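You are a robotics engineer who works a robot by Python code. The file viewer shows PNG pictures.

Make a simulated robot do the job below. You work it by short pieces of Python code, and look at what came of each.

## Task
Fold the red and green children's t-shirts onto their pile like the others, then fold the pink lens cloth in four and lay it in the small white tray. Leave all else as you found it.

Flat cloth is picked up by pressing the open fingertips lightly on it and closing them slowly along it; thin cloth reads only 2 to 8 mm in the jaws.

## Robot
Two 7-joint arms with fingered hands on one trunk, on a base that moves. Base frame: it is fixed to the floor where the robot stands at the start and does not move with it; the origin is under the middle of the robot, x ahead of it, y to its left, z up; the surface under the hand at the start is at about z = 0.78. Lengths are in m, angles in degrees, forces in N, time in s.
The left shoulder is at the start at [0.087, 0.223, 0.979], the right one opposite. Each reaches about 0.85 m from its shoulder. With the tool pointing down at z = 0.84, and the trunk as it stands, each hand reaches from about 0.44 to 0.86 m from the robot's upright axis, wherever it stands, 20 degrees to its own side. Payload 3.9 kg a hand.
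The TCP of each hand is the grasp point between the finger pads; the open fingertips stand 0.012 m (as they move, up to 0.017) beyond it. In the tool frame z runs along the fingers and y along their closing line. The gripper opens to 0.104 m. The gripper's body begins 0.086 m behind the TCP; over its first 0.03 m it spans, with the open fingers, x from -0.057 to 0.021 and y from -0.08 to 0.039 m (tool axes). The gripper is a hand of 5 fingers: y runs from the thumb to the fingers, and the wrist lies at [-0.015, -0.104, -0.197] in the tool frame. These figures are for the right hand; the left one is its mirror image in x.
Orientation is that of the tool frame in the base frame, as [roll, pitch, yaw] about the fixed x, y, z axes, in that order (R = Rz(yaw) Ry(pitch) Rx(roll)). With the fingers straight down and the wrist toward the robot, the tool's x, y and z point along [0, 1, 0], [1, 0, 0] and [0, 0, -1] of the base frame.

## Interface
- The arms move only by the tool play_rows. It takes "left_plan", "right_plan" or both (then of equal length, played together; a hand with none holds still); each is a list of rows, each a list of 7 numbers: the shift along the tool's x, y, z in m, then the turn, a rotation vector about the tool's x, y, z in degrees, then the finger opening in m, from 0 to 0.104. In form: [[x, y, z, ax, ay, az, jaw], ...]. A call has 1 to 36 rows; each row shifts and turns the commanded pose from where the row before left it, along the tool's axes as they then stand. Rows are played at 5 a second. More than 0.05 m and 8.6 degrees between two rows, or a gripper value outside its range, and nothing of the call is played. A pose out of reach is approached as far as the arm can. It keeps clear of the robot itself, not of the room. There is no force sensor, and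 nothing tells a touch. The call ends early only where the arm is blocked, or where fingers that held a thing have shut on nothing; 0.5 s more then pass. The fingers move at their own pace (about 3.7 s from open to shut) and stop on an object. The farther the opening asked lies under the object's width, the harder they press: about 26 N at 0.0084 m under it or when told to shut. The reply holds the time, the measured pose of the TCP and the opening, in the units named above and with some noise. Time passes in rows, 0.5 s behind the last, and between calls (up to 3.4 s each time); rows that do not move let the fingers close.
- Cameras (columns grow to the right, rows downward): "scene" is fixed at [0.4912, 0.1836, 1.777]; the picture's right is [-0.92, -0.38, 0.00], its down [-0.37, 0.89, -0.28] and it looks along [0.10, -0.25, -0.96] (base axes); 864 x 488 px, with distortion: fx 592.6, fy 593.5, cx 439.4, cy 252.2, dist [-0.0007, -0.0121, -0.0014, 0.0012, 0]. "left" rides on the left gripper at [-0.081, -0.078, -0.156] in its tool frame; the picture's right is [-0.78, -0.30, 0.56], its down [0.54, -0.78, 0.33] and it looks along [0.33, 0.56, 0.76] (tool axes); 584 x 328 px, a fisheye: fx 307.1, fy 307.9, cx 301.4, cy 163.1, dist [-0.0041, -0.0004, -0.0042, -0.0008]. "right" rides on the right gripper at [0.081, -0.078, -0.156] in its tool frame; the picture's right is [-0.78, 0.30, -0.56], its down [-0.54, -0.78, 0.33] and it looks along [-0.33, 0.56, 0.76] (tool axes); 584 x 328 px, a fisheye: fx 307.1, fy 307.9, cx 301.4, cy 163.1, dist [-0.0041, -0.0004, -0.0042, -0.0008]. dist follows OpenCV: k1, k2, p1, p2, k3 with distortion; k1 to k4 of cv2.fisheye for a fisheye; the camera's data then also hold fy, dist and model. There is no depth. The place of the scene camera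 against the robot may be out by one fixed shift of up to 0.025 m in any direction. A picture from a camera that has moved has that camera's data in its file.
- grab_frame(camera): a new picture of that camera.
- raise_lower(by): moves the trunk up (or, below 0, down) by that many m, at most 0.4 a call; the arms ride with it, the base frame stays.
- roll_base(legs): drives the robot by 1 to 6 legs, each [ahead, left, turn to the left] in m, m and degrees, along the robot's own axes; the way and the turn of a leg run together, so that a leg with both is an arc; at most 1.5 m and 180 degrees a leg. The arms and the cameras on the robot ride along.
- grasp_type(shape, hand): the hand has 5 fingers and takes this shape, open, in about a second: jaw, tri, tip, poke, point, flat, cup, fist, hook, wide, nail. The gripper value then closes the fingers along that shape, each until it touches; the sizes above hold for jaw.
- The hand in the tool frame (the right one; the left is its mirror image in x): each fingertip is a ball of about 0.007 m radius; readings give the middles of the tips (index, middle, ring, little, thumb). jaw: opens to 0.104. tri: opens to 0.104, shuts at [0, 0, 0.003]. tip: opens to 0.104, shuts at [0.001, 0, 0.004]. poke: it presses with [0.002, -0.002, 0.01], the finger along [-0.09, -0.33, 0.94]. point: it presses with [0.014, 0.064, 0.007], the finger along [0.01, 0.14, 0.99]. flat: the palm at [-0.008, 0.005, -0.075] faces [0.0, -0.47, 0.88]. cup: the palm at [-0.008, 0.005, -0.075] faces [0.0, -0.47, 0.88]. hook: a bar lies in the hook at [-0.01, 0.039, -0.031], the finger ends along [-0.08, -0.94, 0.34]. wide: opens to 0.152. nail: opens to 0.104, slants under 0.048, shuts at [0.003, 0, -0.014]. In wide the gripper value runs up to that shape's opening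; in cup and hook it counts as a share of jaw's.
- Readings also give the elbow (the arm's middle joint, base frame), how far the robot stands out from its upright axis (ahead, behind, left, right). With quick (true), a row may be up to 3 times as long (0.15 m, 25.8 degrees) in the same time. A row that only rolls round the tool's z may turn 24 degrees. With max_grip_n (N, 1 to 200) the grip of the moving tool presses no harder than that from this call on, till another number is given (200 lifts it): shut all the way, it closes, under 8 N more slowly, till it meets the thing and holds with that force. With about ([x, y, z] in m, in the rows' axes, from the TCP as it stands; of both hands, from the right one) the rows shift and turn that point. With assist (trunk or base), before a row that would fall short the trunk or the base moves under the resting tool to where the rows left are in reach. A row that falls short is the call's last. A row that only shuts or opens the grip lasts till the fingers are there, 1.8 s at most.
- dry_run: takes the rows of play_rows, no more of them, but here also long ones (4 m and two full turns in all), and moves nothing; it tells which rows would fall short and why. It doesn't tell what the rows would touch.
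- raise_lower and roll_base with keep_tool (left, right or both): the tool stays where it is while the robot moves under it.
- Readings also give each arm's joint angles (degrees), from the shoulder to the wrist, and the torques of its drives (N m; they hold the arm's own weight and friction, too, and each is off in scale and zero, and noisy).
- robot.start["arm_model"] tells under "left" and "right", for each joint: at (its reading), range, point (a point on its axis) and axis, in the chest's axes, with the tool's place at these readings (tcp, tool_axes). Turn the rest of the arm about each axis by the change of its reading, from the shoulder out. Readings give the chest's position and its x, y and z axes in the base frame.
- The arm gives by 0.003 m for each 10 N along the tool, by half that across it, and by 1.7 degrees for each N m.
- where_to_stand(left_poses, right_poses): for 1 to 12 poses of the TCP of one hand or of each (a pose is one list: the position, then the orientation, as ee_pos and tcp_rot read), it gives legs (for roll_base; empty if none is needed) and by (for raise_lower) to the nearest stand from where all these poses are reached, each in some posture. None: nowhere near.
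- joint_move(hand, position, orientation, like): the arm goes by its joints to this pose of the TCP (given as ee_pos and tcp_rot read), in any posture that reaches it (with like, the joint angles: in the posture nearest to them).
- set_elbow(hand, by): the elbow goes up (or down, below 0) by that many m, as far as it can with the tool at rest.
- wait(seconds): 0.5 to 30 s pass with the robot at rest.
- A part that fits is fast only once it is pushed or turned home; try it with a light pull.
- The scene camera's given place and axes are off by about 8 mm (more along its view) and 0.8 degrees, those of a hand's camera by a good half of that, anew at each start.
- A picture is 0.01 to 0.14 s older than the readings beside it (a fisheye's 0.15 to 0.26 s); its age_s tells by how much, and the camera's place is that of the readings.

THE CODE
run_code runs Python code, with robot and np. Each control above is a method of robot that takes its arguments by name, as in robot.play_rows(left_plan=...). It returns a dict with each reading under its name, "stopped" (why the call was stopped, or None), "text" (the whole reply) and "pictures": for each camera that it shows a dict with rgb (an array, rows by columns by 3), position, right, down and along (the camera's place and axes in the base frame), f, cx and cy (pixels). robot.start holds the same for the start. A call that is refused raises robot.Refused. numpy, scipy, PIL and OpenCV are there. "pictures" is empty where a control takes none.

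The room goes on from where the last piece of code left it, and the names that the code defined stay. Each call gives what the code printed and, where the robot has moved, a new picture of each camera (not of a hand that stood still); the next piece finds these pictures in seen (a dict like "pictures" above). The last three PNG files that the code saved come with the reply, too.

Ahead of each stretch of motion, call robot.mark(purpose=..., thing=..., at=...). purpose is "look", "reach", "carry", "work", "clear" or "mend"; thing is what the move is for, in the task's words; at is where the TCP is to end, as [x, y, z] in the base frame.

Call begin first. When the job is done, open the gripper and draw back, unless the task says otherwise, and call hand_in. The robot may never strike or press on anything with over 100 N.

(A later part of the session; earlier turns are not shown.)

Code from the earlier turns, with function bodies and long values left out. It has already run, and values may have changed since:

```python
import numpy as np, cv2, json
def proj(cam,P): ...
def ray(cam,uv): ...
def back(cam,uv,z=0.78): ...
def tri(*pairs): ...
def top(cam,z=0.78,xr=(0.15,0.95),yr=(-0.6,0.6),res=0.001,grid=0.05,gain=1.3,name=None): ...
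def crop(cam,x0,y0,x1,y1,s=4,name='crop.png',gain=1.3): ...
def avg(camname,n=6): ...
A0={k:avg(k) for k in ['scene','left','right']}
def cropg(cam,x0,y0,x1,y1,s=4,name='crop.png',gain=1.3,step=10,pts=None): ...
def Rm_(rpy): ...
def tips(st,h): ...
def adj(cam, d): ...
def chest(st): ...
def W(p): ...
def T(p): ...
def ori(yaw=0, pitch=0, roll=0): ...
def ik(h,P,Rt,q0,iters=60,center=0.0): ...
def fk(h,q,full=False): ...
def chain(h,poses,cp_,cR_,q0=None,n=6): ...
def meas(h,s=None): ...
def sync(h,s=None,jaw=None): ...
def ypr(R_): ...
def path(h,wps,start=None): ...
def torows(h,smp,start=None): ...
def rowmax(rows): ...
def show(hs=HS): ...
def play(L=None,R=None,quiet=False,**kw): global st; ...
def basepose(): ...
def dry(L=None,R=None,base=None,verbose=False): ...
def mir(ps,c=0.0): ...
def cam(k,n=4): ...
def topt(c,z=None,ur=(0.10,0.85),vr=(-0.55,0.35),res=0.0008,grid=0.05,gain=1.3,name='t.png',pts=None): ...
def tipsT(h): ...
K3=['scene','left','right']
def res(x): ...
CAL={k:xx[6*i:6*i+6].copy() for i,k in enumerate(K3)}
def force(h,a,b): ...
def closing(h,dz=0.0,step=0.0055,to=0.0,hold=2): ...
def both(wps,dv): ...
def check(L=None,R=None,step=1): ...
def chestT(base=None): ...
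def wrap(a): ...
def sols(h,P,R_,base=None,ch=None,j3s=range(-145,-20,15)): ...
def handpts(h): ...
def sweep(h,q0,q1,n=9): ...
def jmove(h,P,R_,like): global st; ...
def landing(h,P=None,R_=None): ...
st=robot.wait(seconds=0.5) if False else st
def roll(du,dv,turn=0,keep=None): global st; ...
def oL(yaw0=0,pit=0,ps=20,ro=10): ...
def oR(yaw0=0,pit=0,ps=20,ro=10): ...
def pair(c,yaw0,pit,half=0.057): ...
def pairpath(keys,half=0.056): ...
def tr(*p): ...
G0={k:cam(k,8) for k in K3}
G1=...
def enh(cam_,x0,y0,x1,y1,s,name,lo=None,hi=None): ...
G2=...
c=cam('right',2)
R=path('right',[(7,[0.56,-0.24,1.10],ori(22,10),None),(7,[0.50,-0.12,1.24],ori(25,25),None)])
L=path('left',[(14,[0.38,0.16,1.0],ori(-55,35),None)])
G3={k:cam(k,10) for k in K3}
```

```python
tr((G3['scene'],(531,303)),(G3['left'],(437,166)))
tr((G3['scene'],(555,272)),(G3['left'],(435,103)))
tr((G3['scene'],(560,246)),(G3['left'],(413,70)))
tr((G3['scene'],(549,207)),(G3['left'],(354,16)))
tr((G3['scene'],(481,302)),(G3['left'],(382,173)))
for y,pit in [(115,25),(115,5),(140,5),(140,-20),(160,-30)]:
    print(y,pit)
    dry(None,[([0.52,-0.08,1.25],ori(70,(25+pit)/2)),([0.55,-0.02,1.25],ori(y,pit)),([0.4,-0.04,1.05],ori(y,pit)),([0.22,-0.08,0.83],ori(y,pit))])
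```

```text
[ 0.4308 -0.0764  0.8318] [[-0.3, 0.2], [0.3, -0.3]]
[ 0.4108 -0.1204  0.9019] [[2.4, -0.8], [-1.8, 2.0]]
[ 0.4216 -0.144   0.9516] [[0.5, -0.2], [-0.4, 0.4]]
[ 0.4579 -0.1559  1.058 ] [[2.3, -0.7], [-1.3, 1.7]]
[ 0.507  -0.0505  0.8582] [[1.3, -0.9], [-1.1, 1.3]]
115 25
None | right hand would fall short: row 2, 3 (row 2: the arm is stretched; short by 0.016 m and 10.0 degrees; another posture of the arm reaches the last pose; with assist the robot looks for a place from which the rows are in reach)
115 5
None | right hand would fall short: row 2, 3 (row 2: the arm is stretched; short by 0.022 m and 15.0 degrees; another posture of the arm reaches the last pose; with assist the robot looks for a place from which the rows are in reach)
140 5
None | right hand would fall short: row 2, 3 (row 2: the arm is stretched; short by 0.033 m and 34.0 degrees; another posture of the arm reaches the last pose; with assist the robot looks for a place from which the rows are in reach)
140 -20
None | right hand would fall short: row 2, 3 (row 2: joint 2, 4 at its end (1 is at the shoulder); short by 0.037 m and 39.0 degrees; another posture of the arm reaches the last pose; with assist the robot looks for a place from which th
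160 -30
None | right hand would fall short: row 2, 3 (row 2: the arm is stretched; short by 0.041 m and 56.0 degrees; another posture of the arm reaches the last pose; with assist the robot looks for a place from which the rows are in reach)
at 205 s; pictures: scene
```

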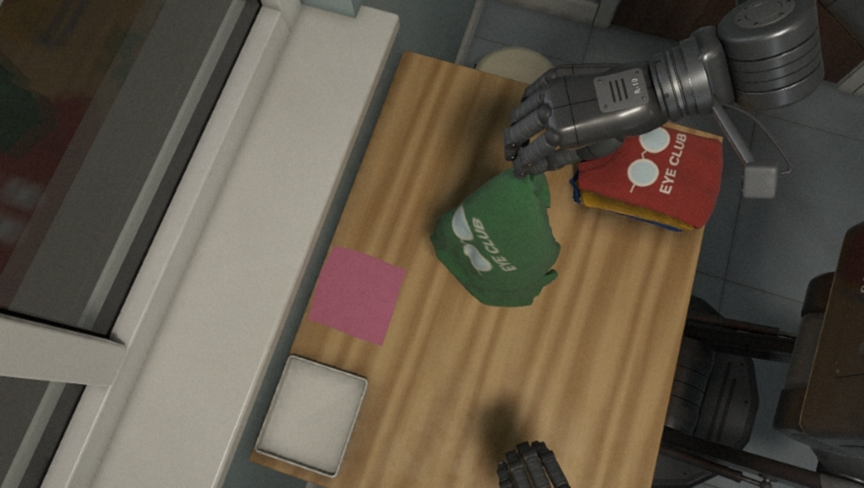

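```python
R=path('right',[(9,[0.54,-0.09,1.235],ori(92,25),None),(3,[0.525,-0.085,1.19],ori(95,22),None),(12,[0.21,-0.07,0.85],ori(95,5),None)])
L=path('left',[(12,[0.47,0.21,1.0],ori(-60,15),None)])
if check(L,R):
    robot.mark(purpose='work',thing='green t-shirt (lay it out back up)',at=W([0.21,-0.07,0.85]).tolist())
    play(L,R)
    G4={k:cam(k,6) for k in K3}
    topt(G4['scene'],z=0.795,ur=(0.1,0.7),vr=(-0.33,0.2),res=0.0006,gain=2.2,name='c1.png')
    cropg(G4['left'],260,0,584,260,4,'c2.png',2.2)
```

```text
dry: every row is in reach
left pos [0.4709 0.211  0.9998] ypr [-60.1  15.1   0. ] err mm [ 0.9  1.  -0.2] open 0.0437 q [  95   87 -100  102  132  -48  -60] elbow [0.12 0.43 1.2 ]
right pos [ 0.209  -0.0702  0.8497] ypr [95.3  4.8 -0.1] err mm [-1.  -0.2 -0.3] open 0.0046 q [ 51  28 -88 129  54 -56  -4] elbow [ 0.23 -0.49  1.01]
t 210.2 stopped None chest [0.0034, -0.1083, 1.201]
at 210 s; pictures: scene, right, left, c1.png, c2.png
```

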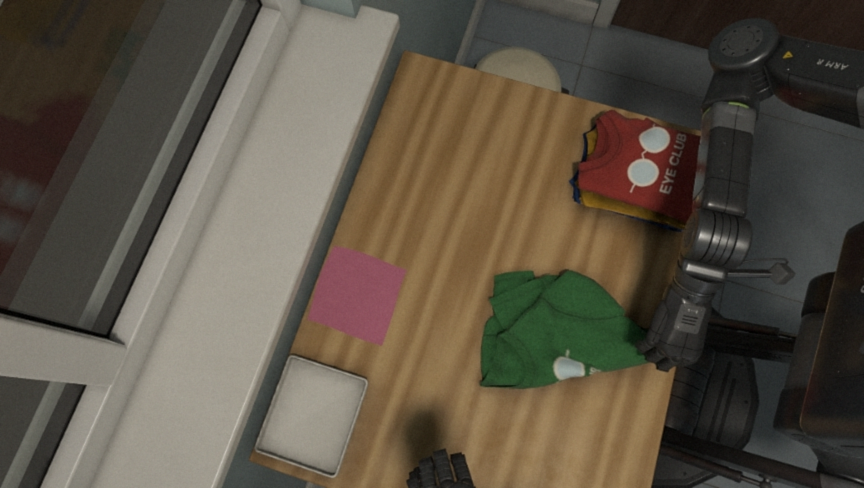

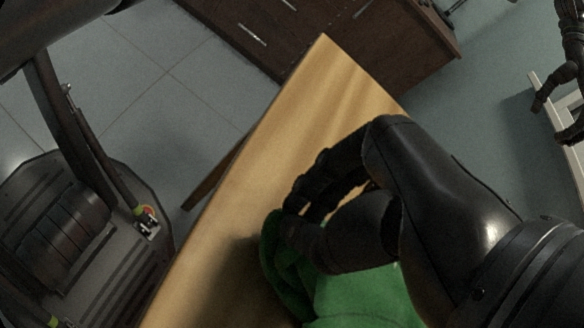

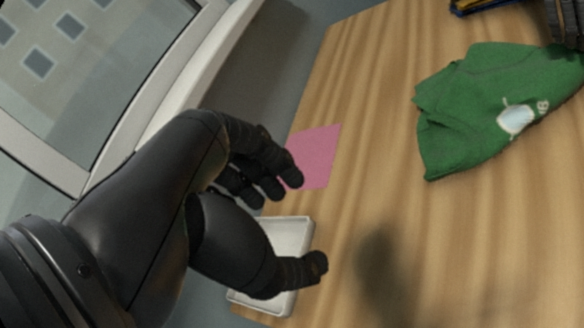

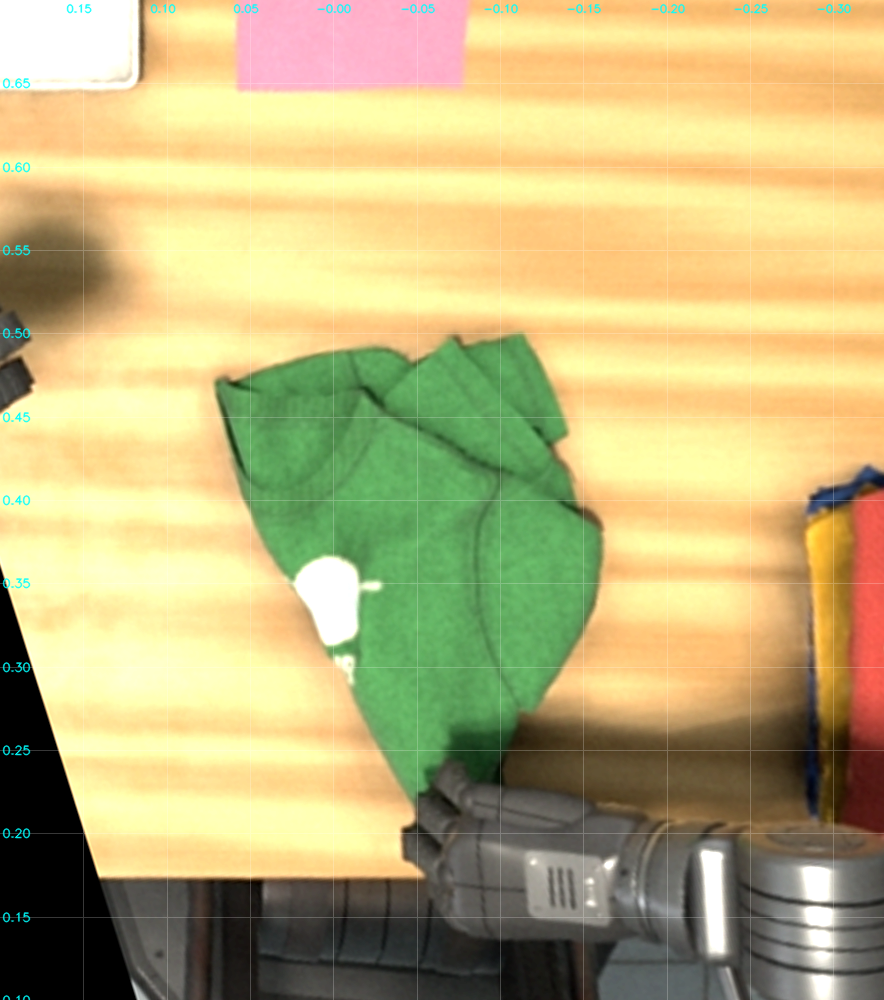

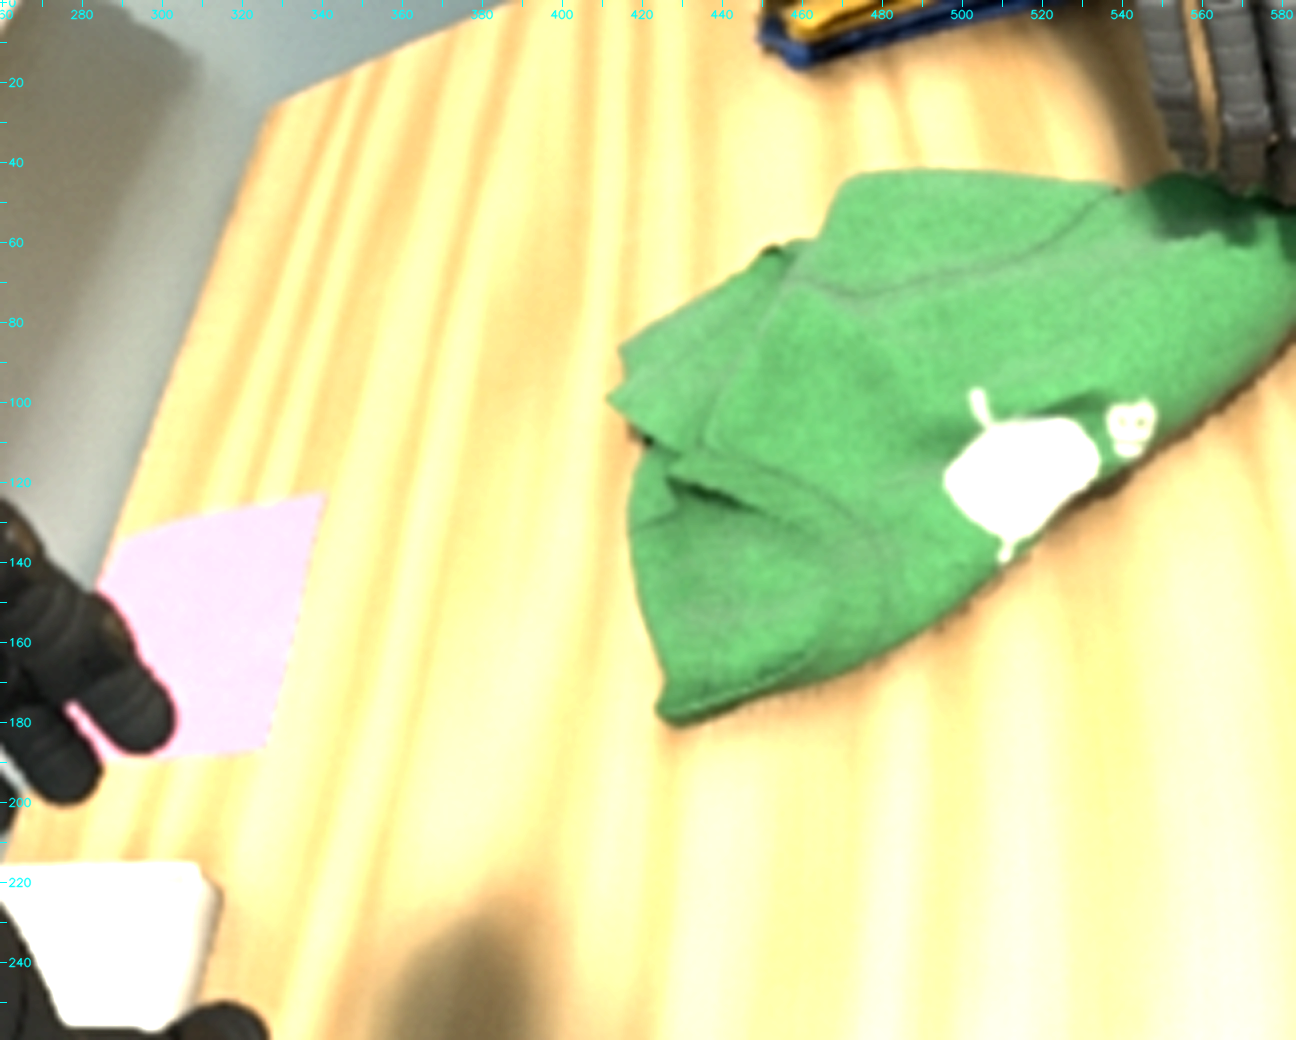

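```python
tr((G4['scene'],(489.5,299)),(G4['left'],(411,99)))
L=path('left',[(10,[0.505,-0.065,0.875],ori(-52,-8),0.03)])
if check(L,None):
    robot.mark(purpose='reach',thing='green t-shirt (left hem corner)',at=W([0.485,-0.078,0.81]).tolist())
    play(L,None)
    G5={k:cam(k,8) for k in K3}
    cropg(G5['left'],250,90,500,320,4,'c1.png',2.6); enh(G5['left'],250,90,500,320,4,'c2.png'); cropg(G4['scene'],470,260,600,390,7,'c3.png',2.6)
```

```text
[ 0.4954 -0.0688  0.8068] [[0.6, -0.2], [-0.5, 0.4]]
dry: every row is in reach
left pos [ 0.5061 -0.0643  0.8745] ypr [-52.   -7.9   0.1] err mm [ 1.1  0.7 -0.5] open 0.0316 q [  92   35 -112   98   76  -41   23] elbow [0.35 0.26 1.2 ]
t 213.3 stopped None chest [0.0049, -0.1097, 1.2008]
at 213 s; pictures: scene, left, c1.png, c2.png, c3.png
```

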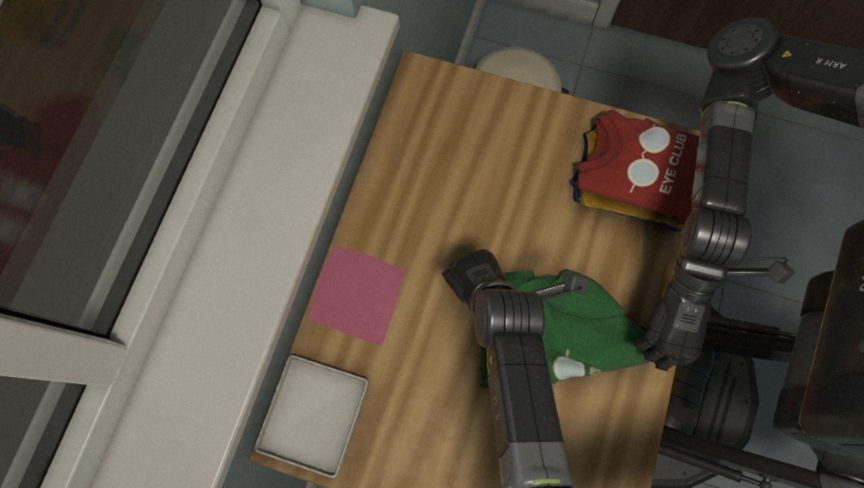

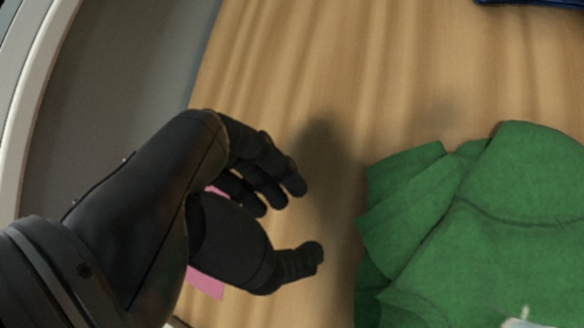

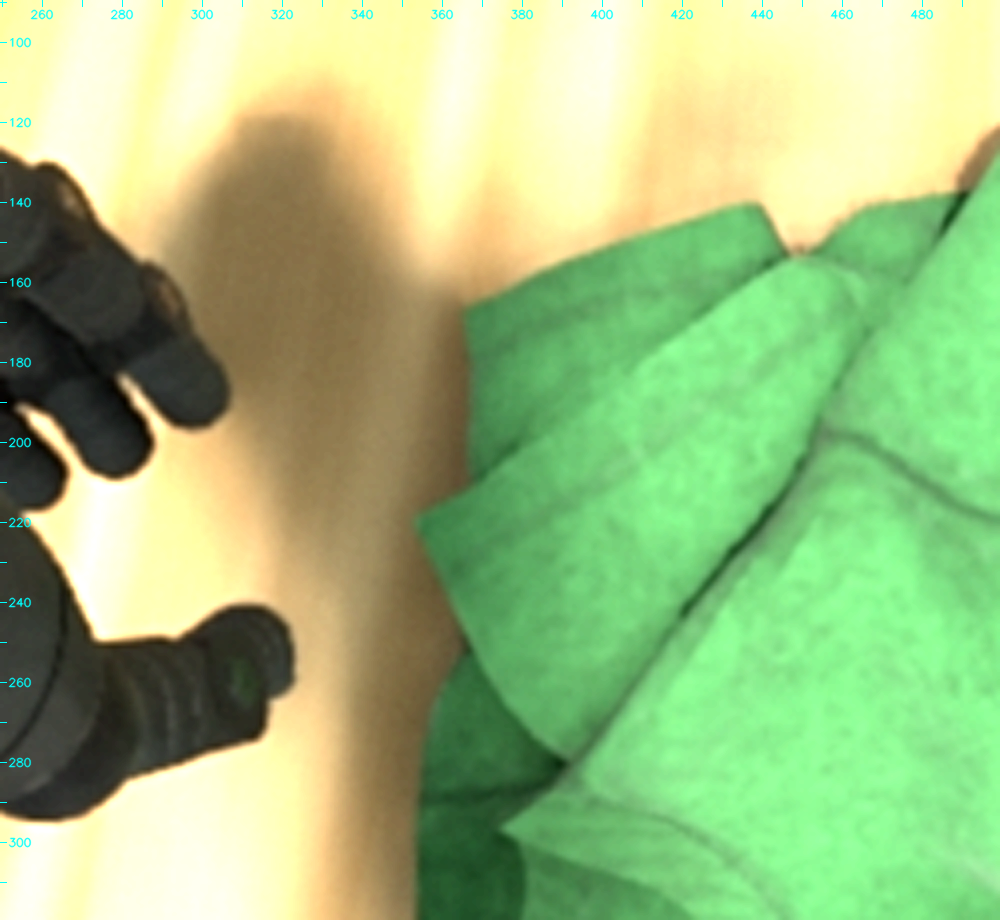

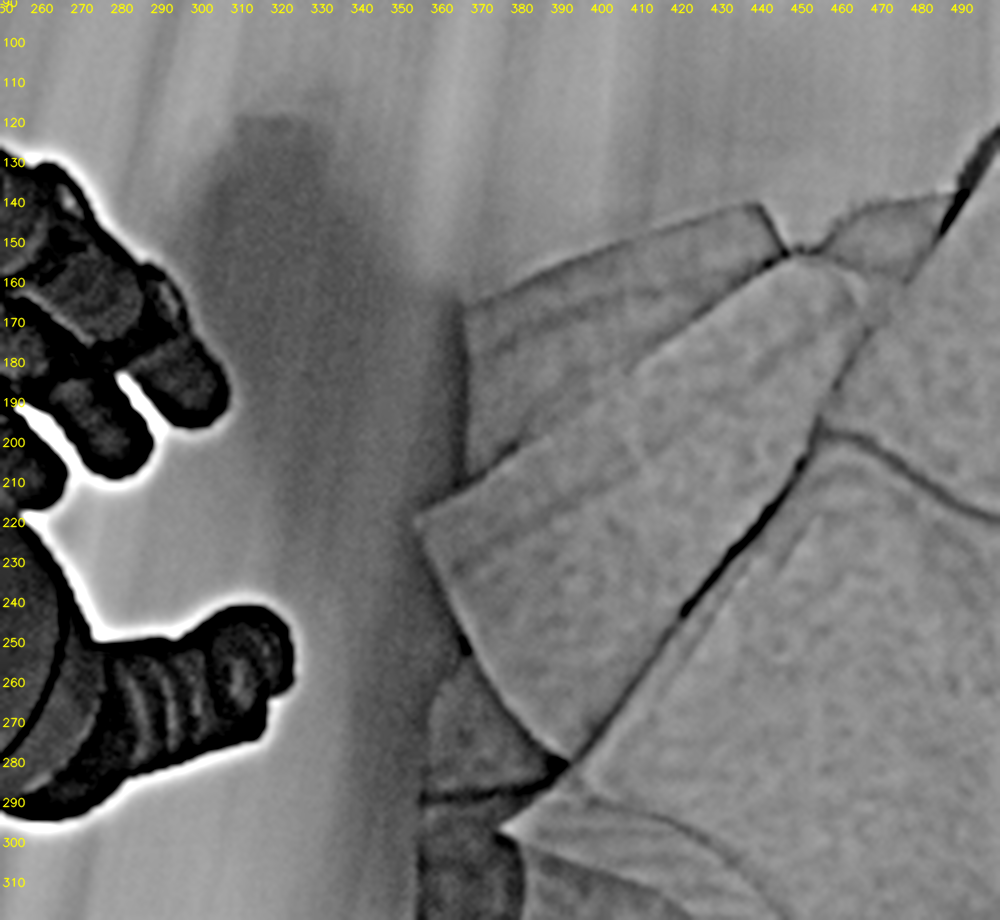

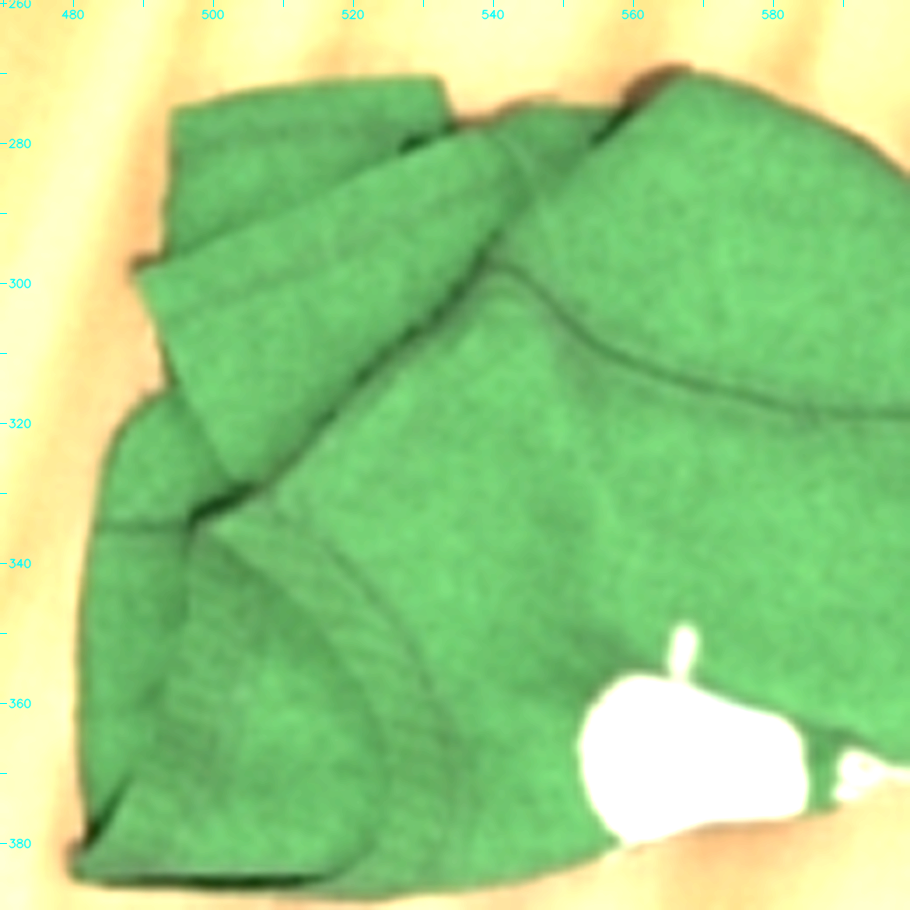

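```python
show()
G6={k:cam(k,4) for k in K3}
from PIL import Image
for k in K3:
    Image.fromarray(G6[k]['rgb'].astype(np.uint8)).save(f'g6_{k}.png')
```

```text
left pos [ 0.5061 -0.0643  0.8745] ypr [-52.   -7.9   0.1] err mm [ 1.1  0.7 -0.5] open 0.0316 q [  92   35 -112   98   76  -41   23] elbow [0.35 0.26 1.2 ]
right pos [ 0.2103 -0.0714  0.85  ] ypr [95.3  4.8  0.1] err mm [ 0.3 -1.4  0. ] open 0.0046 q [ 51  28 -88 129  54 -56  -4] elbow [ 0.23 -0.49  1.01]
t 213.3 stopped None chest [0.0049, -0.1097, 1.2008]
at 213 s; pictures: g6_scene.png, g6_left.png, g6_right.png
```

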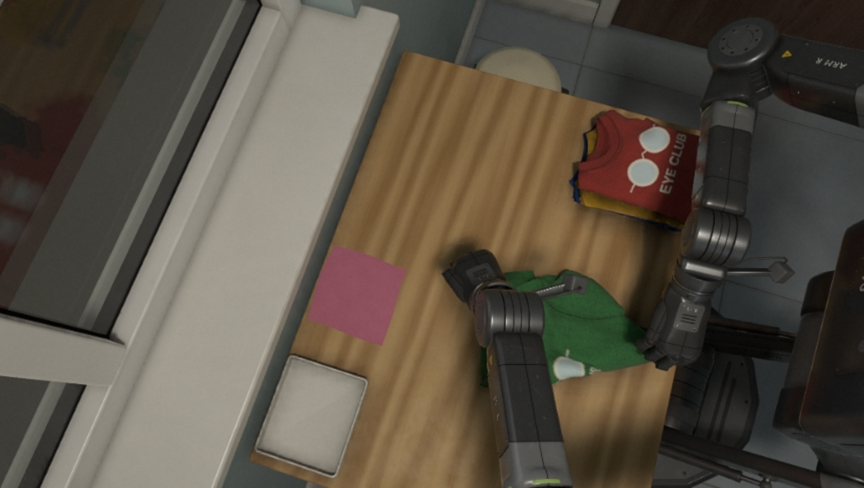

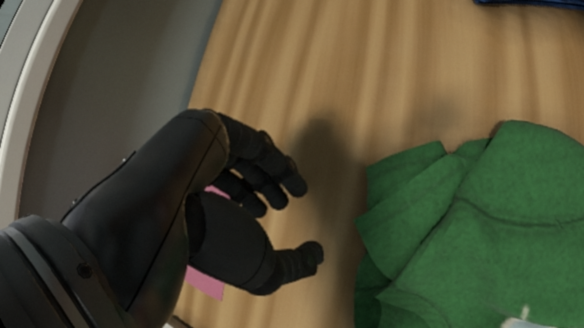

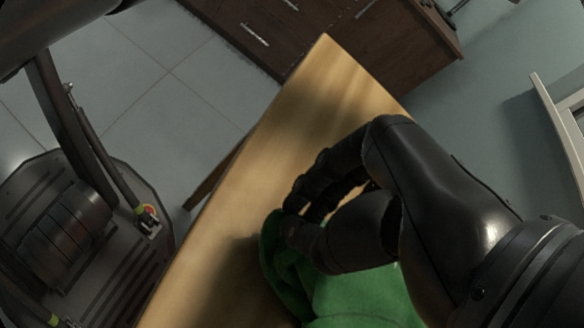

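```python
cropg(G6['left'],330,100,584,328,s=4,name='a.png',gain=2.0)
cropg(G4['scene'],460,250,680,410,s=5,name='b.png',gain=2.0)
topt(G4['scene'],z=0.795,ur=(0.12,0.62),vr=(-0.25,0.2),res=0.0005,gain=2.0,name='c.png')
```

```text
at 213 s; pictures: a.png, b.png, c.png
```

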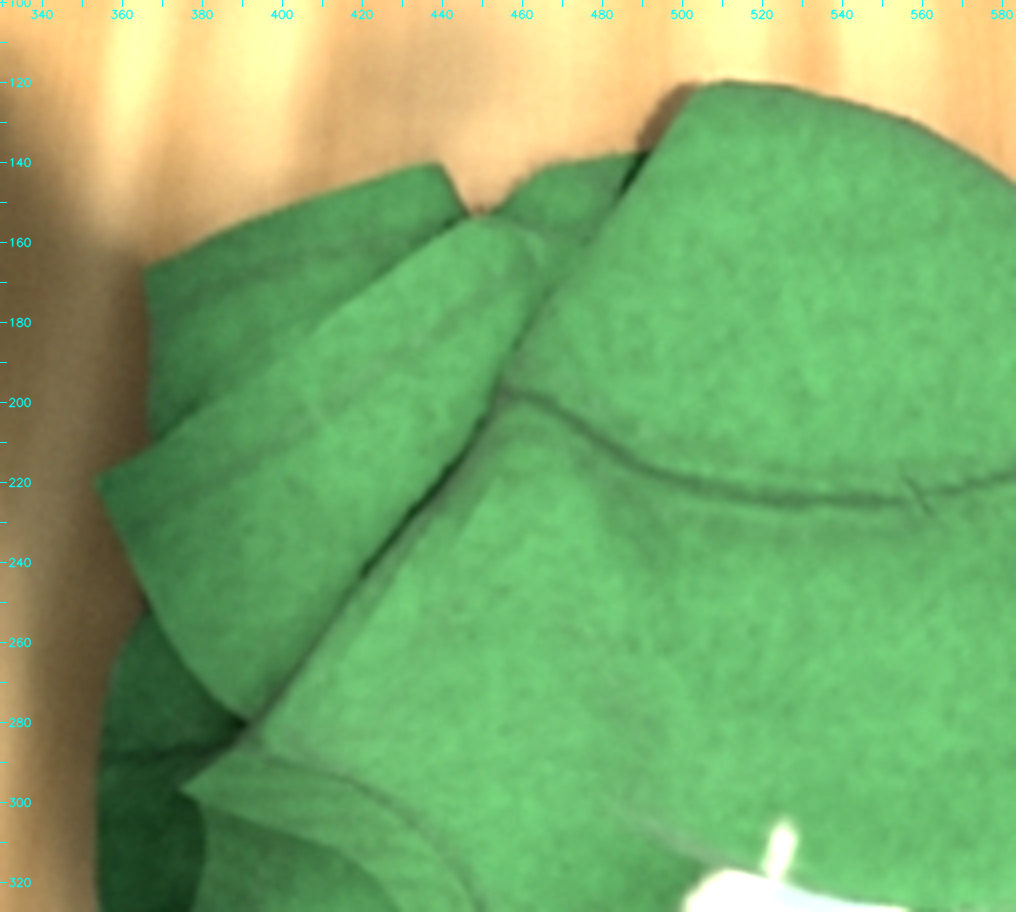

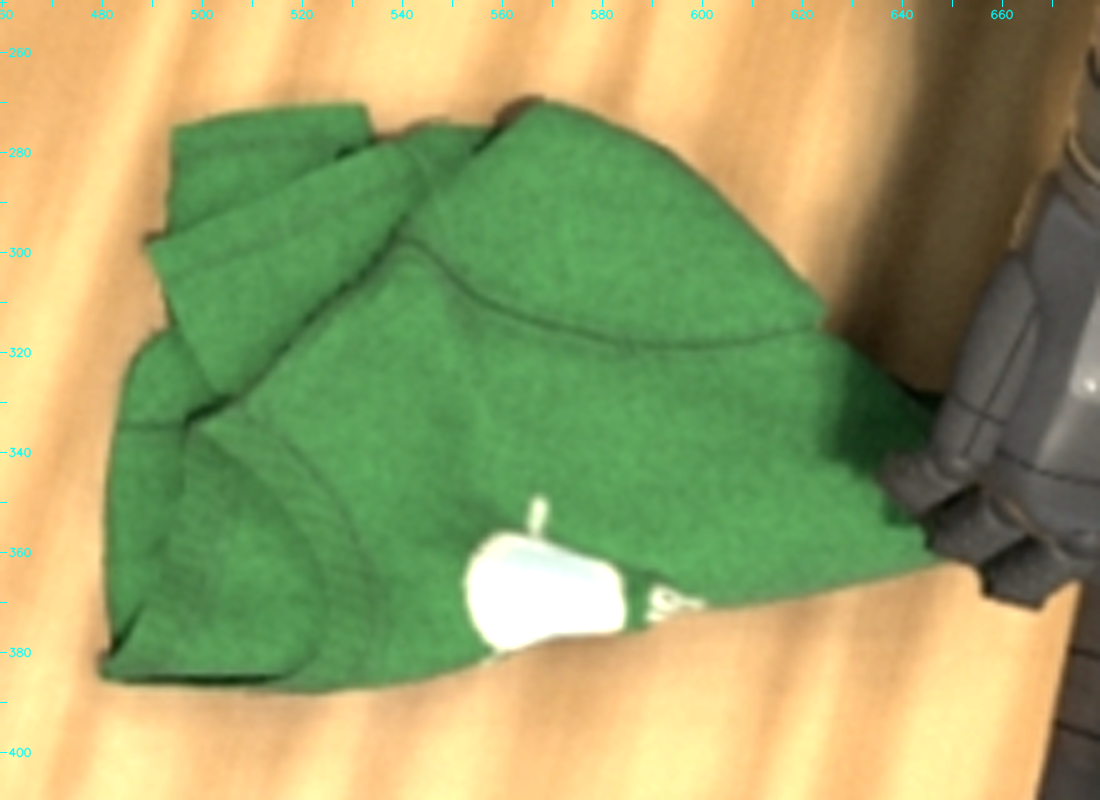

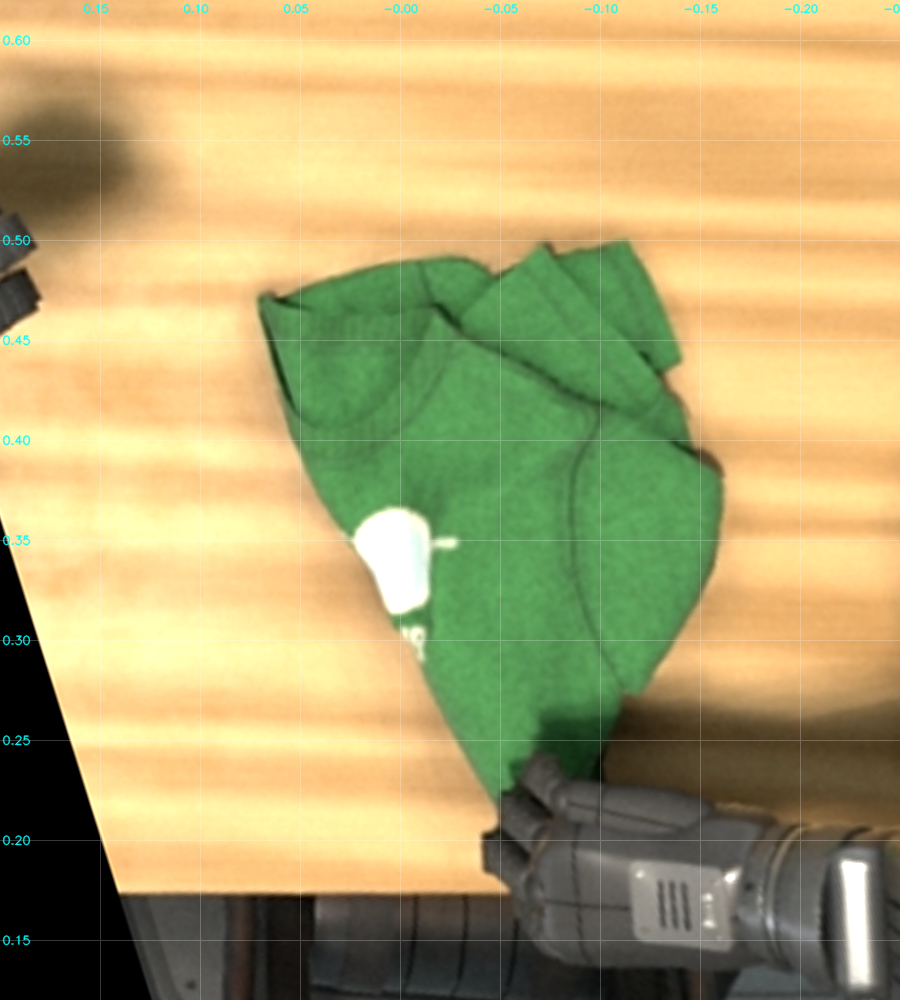

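```python
cropg(G4['left'],370,50,530,190,s=7,name='a.png',gain=2.0)
print(T(G4['left']['position']),T(G6['left']['position']),T(G4['scene']['position']))
tr((G6['left'],(354,220)),(G4['scene'],(488.5,298)),(G4['left'],(411,99)))
tr((G6['left'],(365.5,166)),(G4['scene'],(494,275)))
tr((G6['left'],(439,140.5)),(G4['scene'],(532.5,270.5)))
tr((G6['left'],(375,296.5)),(G4['scene'],(497,334)))
tr((G6['left'],(354,288)),(G4['scene'],(483,334.5)))
```

```text
[0.34132482 0.26736976 1.12655584] [ 0.40577616 -0.0724958   1.03548806] [0.51238721 0.14259589 1.7844797 ]
[ 0.4963 -0.0704  0.8045] [[-1.4, -0.8], [1.3, 0.1], [-0.4, 0.8]]
[ 0.5004 -0.1173  0.7832] [[0.1, 1.0], [0.1, -0.5]]
[ 0.4383 -0.146   0.7783] [[-0.0, 0.6], [0.1, -0.3]]
[ 0.4668 -0.0149  0.8052] [[-1.4, -1.5], [0.6, 0.8]]
[ 0.4899 -0.0115  0.786 ] [[0.4, 0.5], [-0.2, -0.3]]
at 213 s; pictures: a.png
```

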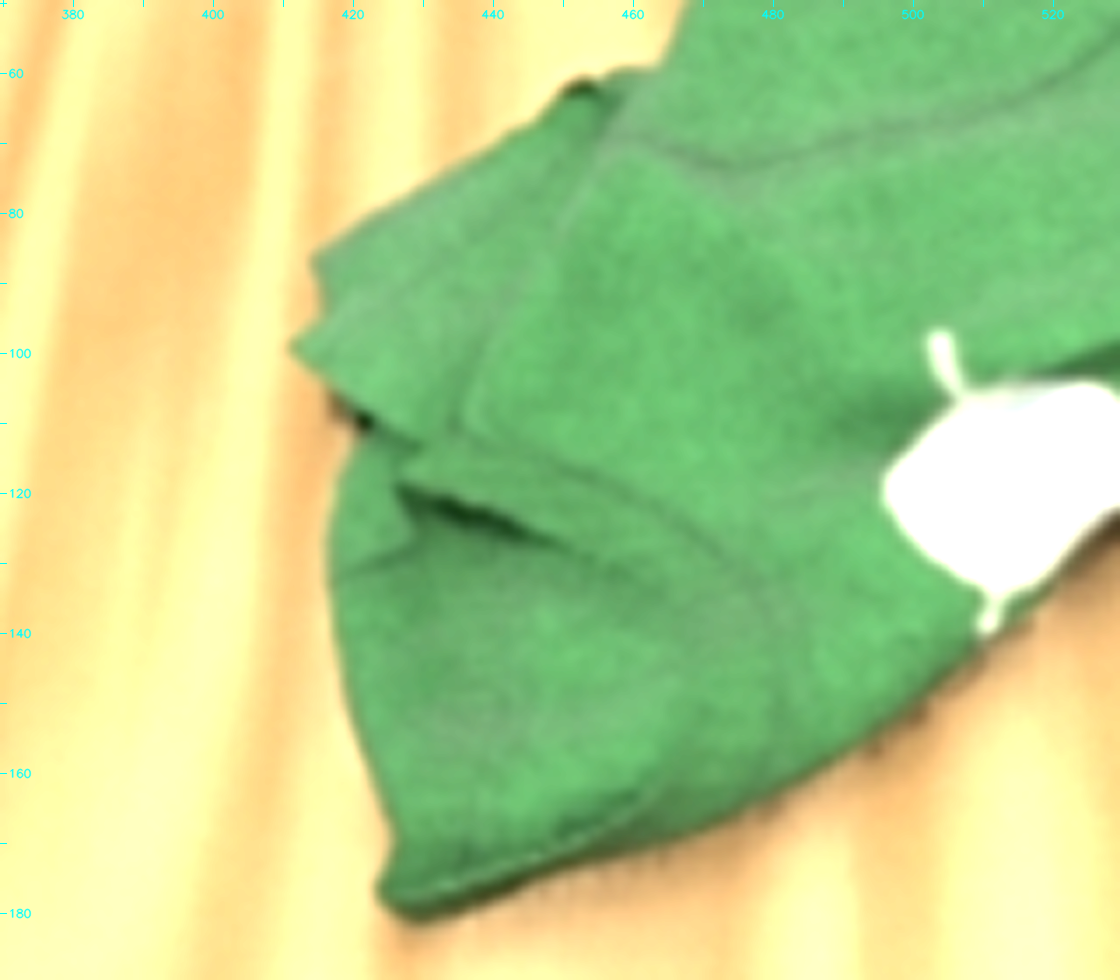

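```python
names=[k for k,v in globals().items() if isinstance(v,dict) and ('scene' in v or 'rgb' in v)]
a=topt(A0['scene'] if 'scene' in A0 else A0,ur=(0.0,0.82),vr=(-0.55,0.35),res=0.0008,gain=1.7,name='a.png')
def grid(ims,nc):
    h=max(i.shape[0] for i in ims);w=max(i.shape[1] for i in ims)
    nr=-(-len(ims)//nc); o=np.zeros((h*nr,w*nc,3),np.uint8)
    for k,i in enumerate(ims): o[k//nc*h:k//nc*h+i.shape[0],k%nc*w:k%nc*w+i.shape[1]]=i
    return o
ims=[]
for G in (G0,G1,G2,G3):
    print({k:np.round(T(G[k]['position']),2).tolist() for k in G})
    ims.append(cropg(G['scene'],440,150,864,488,s=2,name=None,gain=1.8,step=20))
Image.fromarray(grid(ims,2)).save('b.png')
ims=[]
for G in (G1,G2,G3,G4):
    for k in ('left','right'):
        if k in G: ims.append(np.clip(G[k]['rgb']*1.6,0,255).astype(np.uint8))
Image.fromarray(grid(ims,2)).save('c.png')
```

```text
{'scene': [0.51, 0.14, 1.78], 'left': [0.15, -0.35, 1.1], 'right': [0.15, -0.39, 1.11]}
{'scene': [0.51, 0.14, 1.78], 'left': [0.35, -0.17, 1.08], 'right': [0.42, -0.49, 1.07]}
{'scene': [0.51, 0.14, 1.78], 'left': [0.28, 0.11, 1.11], 'right': [0.59, -0.27, 1.05]}
{'scene': [0.51, 0.14, 1.78], 'left': [0.23, 0.23, 1.08], 'right': [0.34, -0.1, 1.35]}
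at 213 s; pictures: a.png, b.png, c.png
```

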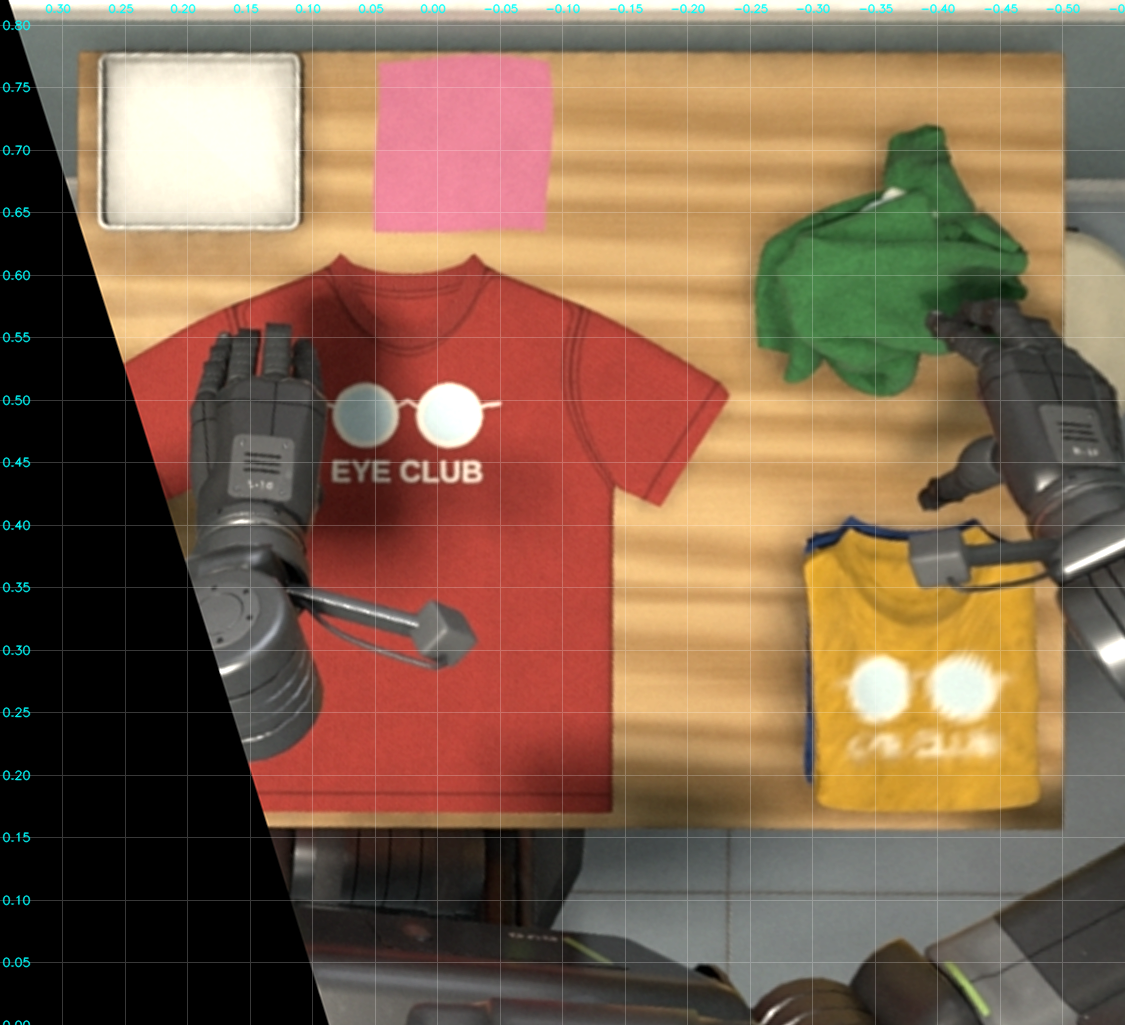

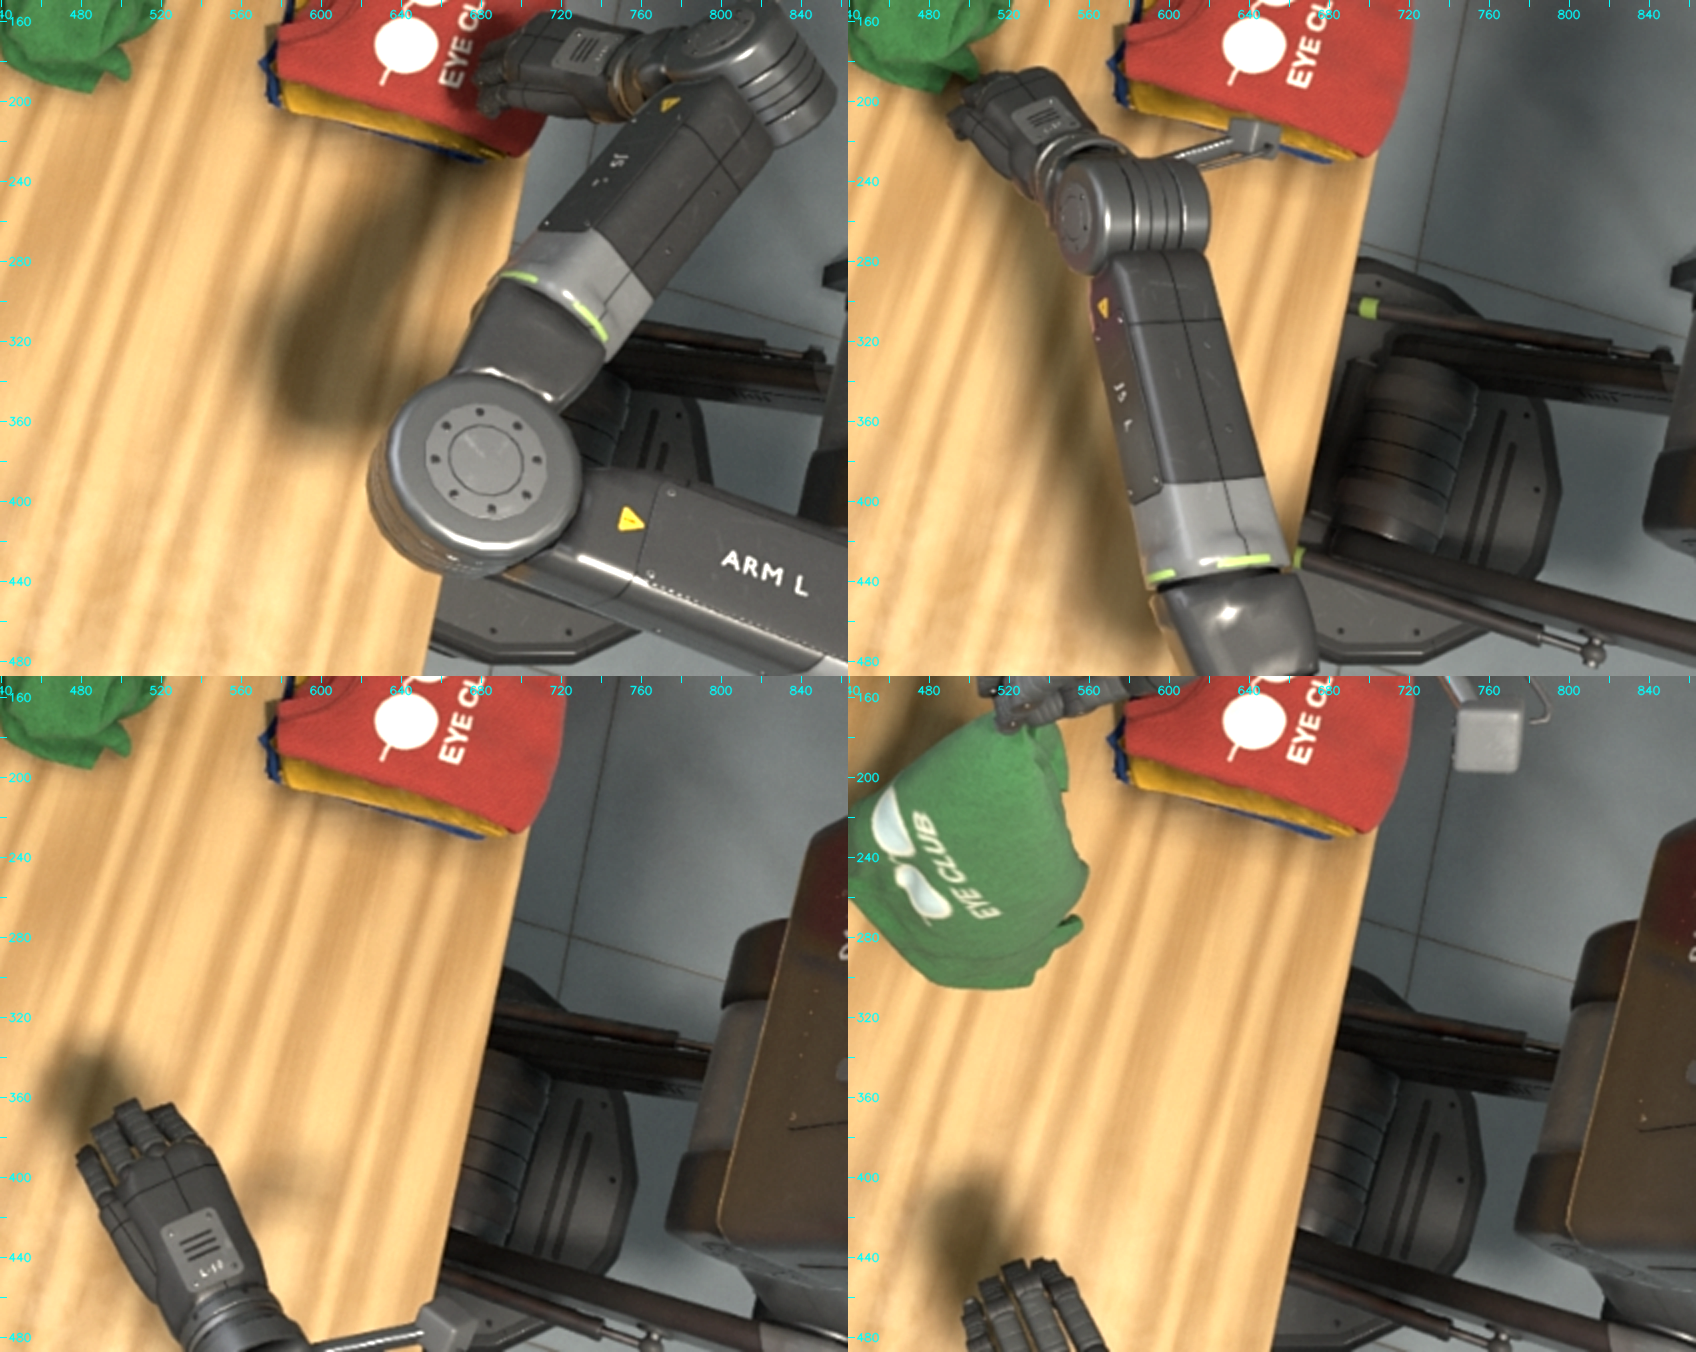

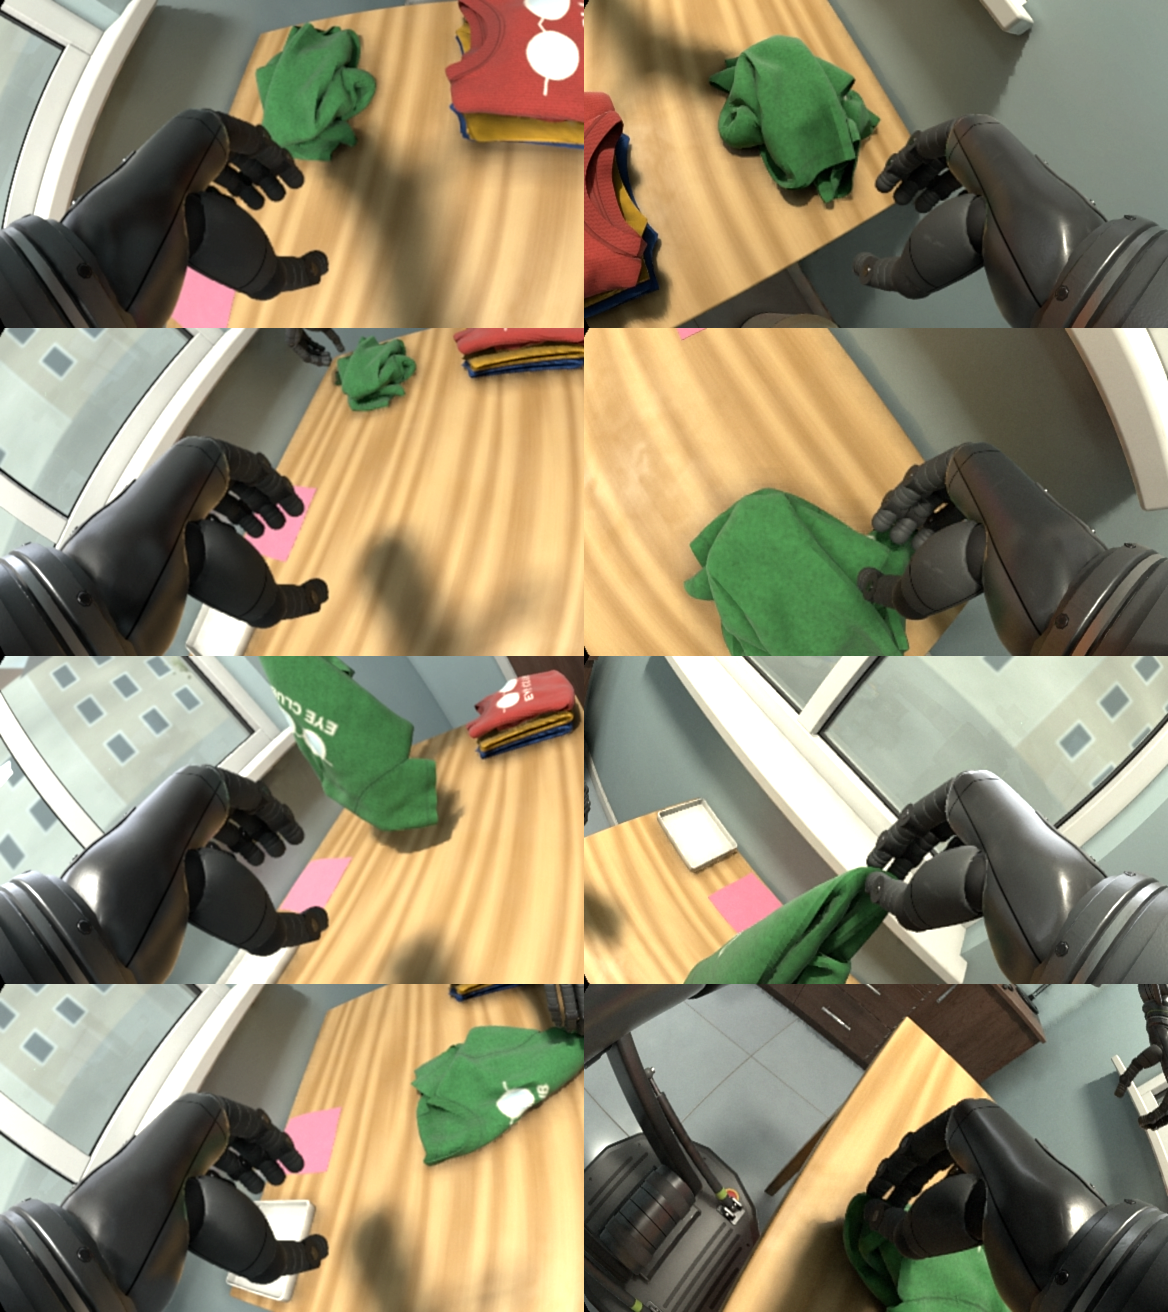

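```python
G6b=cam('left',12)
def gray(im,lo=None):
    g=im[...,1].astype(np.float32); b=cv2.GaussianBlur(g,(0,0),25); r=cv2.GaussianBlur(g,(0,0),1.5)/np.maximum(b,1)
    return np.clip((r-1)*700+128,0,255).astype(np.uint8)
a=topt(G6b,z=0.801,ur=(0.38,0.52),vr=(-0.17,0.0),res=0.0002,grid=0.02,gain=2.0,name=None)
b=topt(G6b,z=0.783,ur=(0.38,0.52),vr=(-0.17,0.0),res=0.0002,grid=0.02,gain=2.0,name=None)
Image.fromarray(np.hstack([gray(a),gray(b)])).save('a.png')
c0=adj(A0['scene'] if 'scene' in A0 else A0,CAL['scene'])
a=topt(c0,z=0.782,ur=(0.40,0.60),vr=(-0.26,-0.08),res=0.0003,grid=0.02,gain=1.6,name=None)
b=topt(c0,z=0.782,ur=(0.14,0.34),vr=(-0.18,0.0),res=0.0003,grid=0.02,gain=1.6,name=None)
Image.fromarray(np.hstack([a,b])).save('b.png')
cropg(G3['left'],250,0,470,200,s=5,name='c.png',gain=1.8)
```

```text
at 213 s; pictures: a.png, b.png, c.png
```

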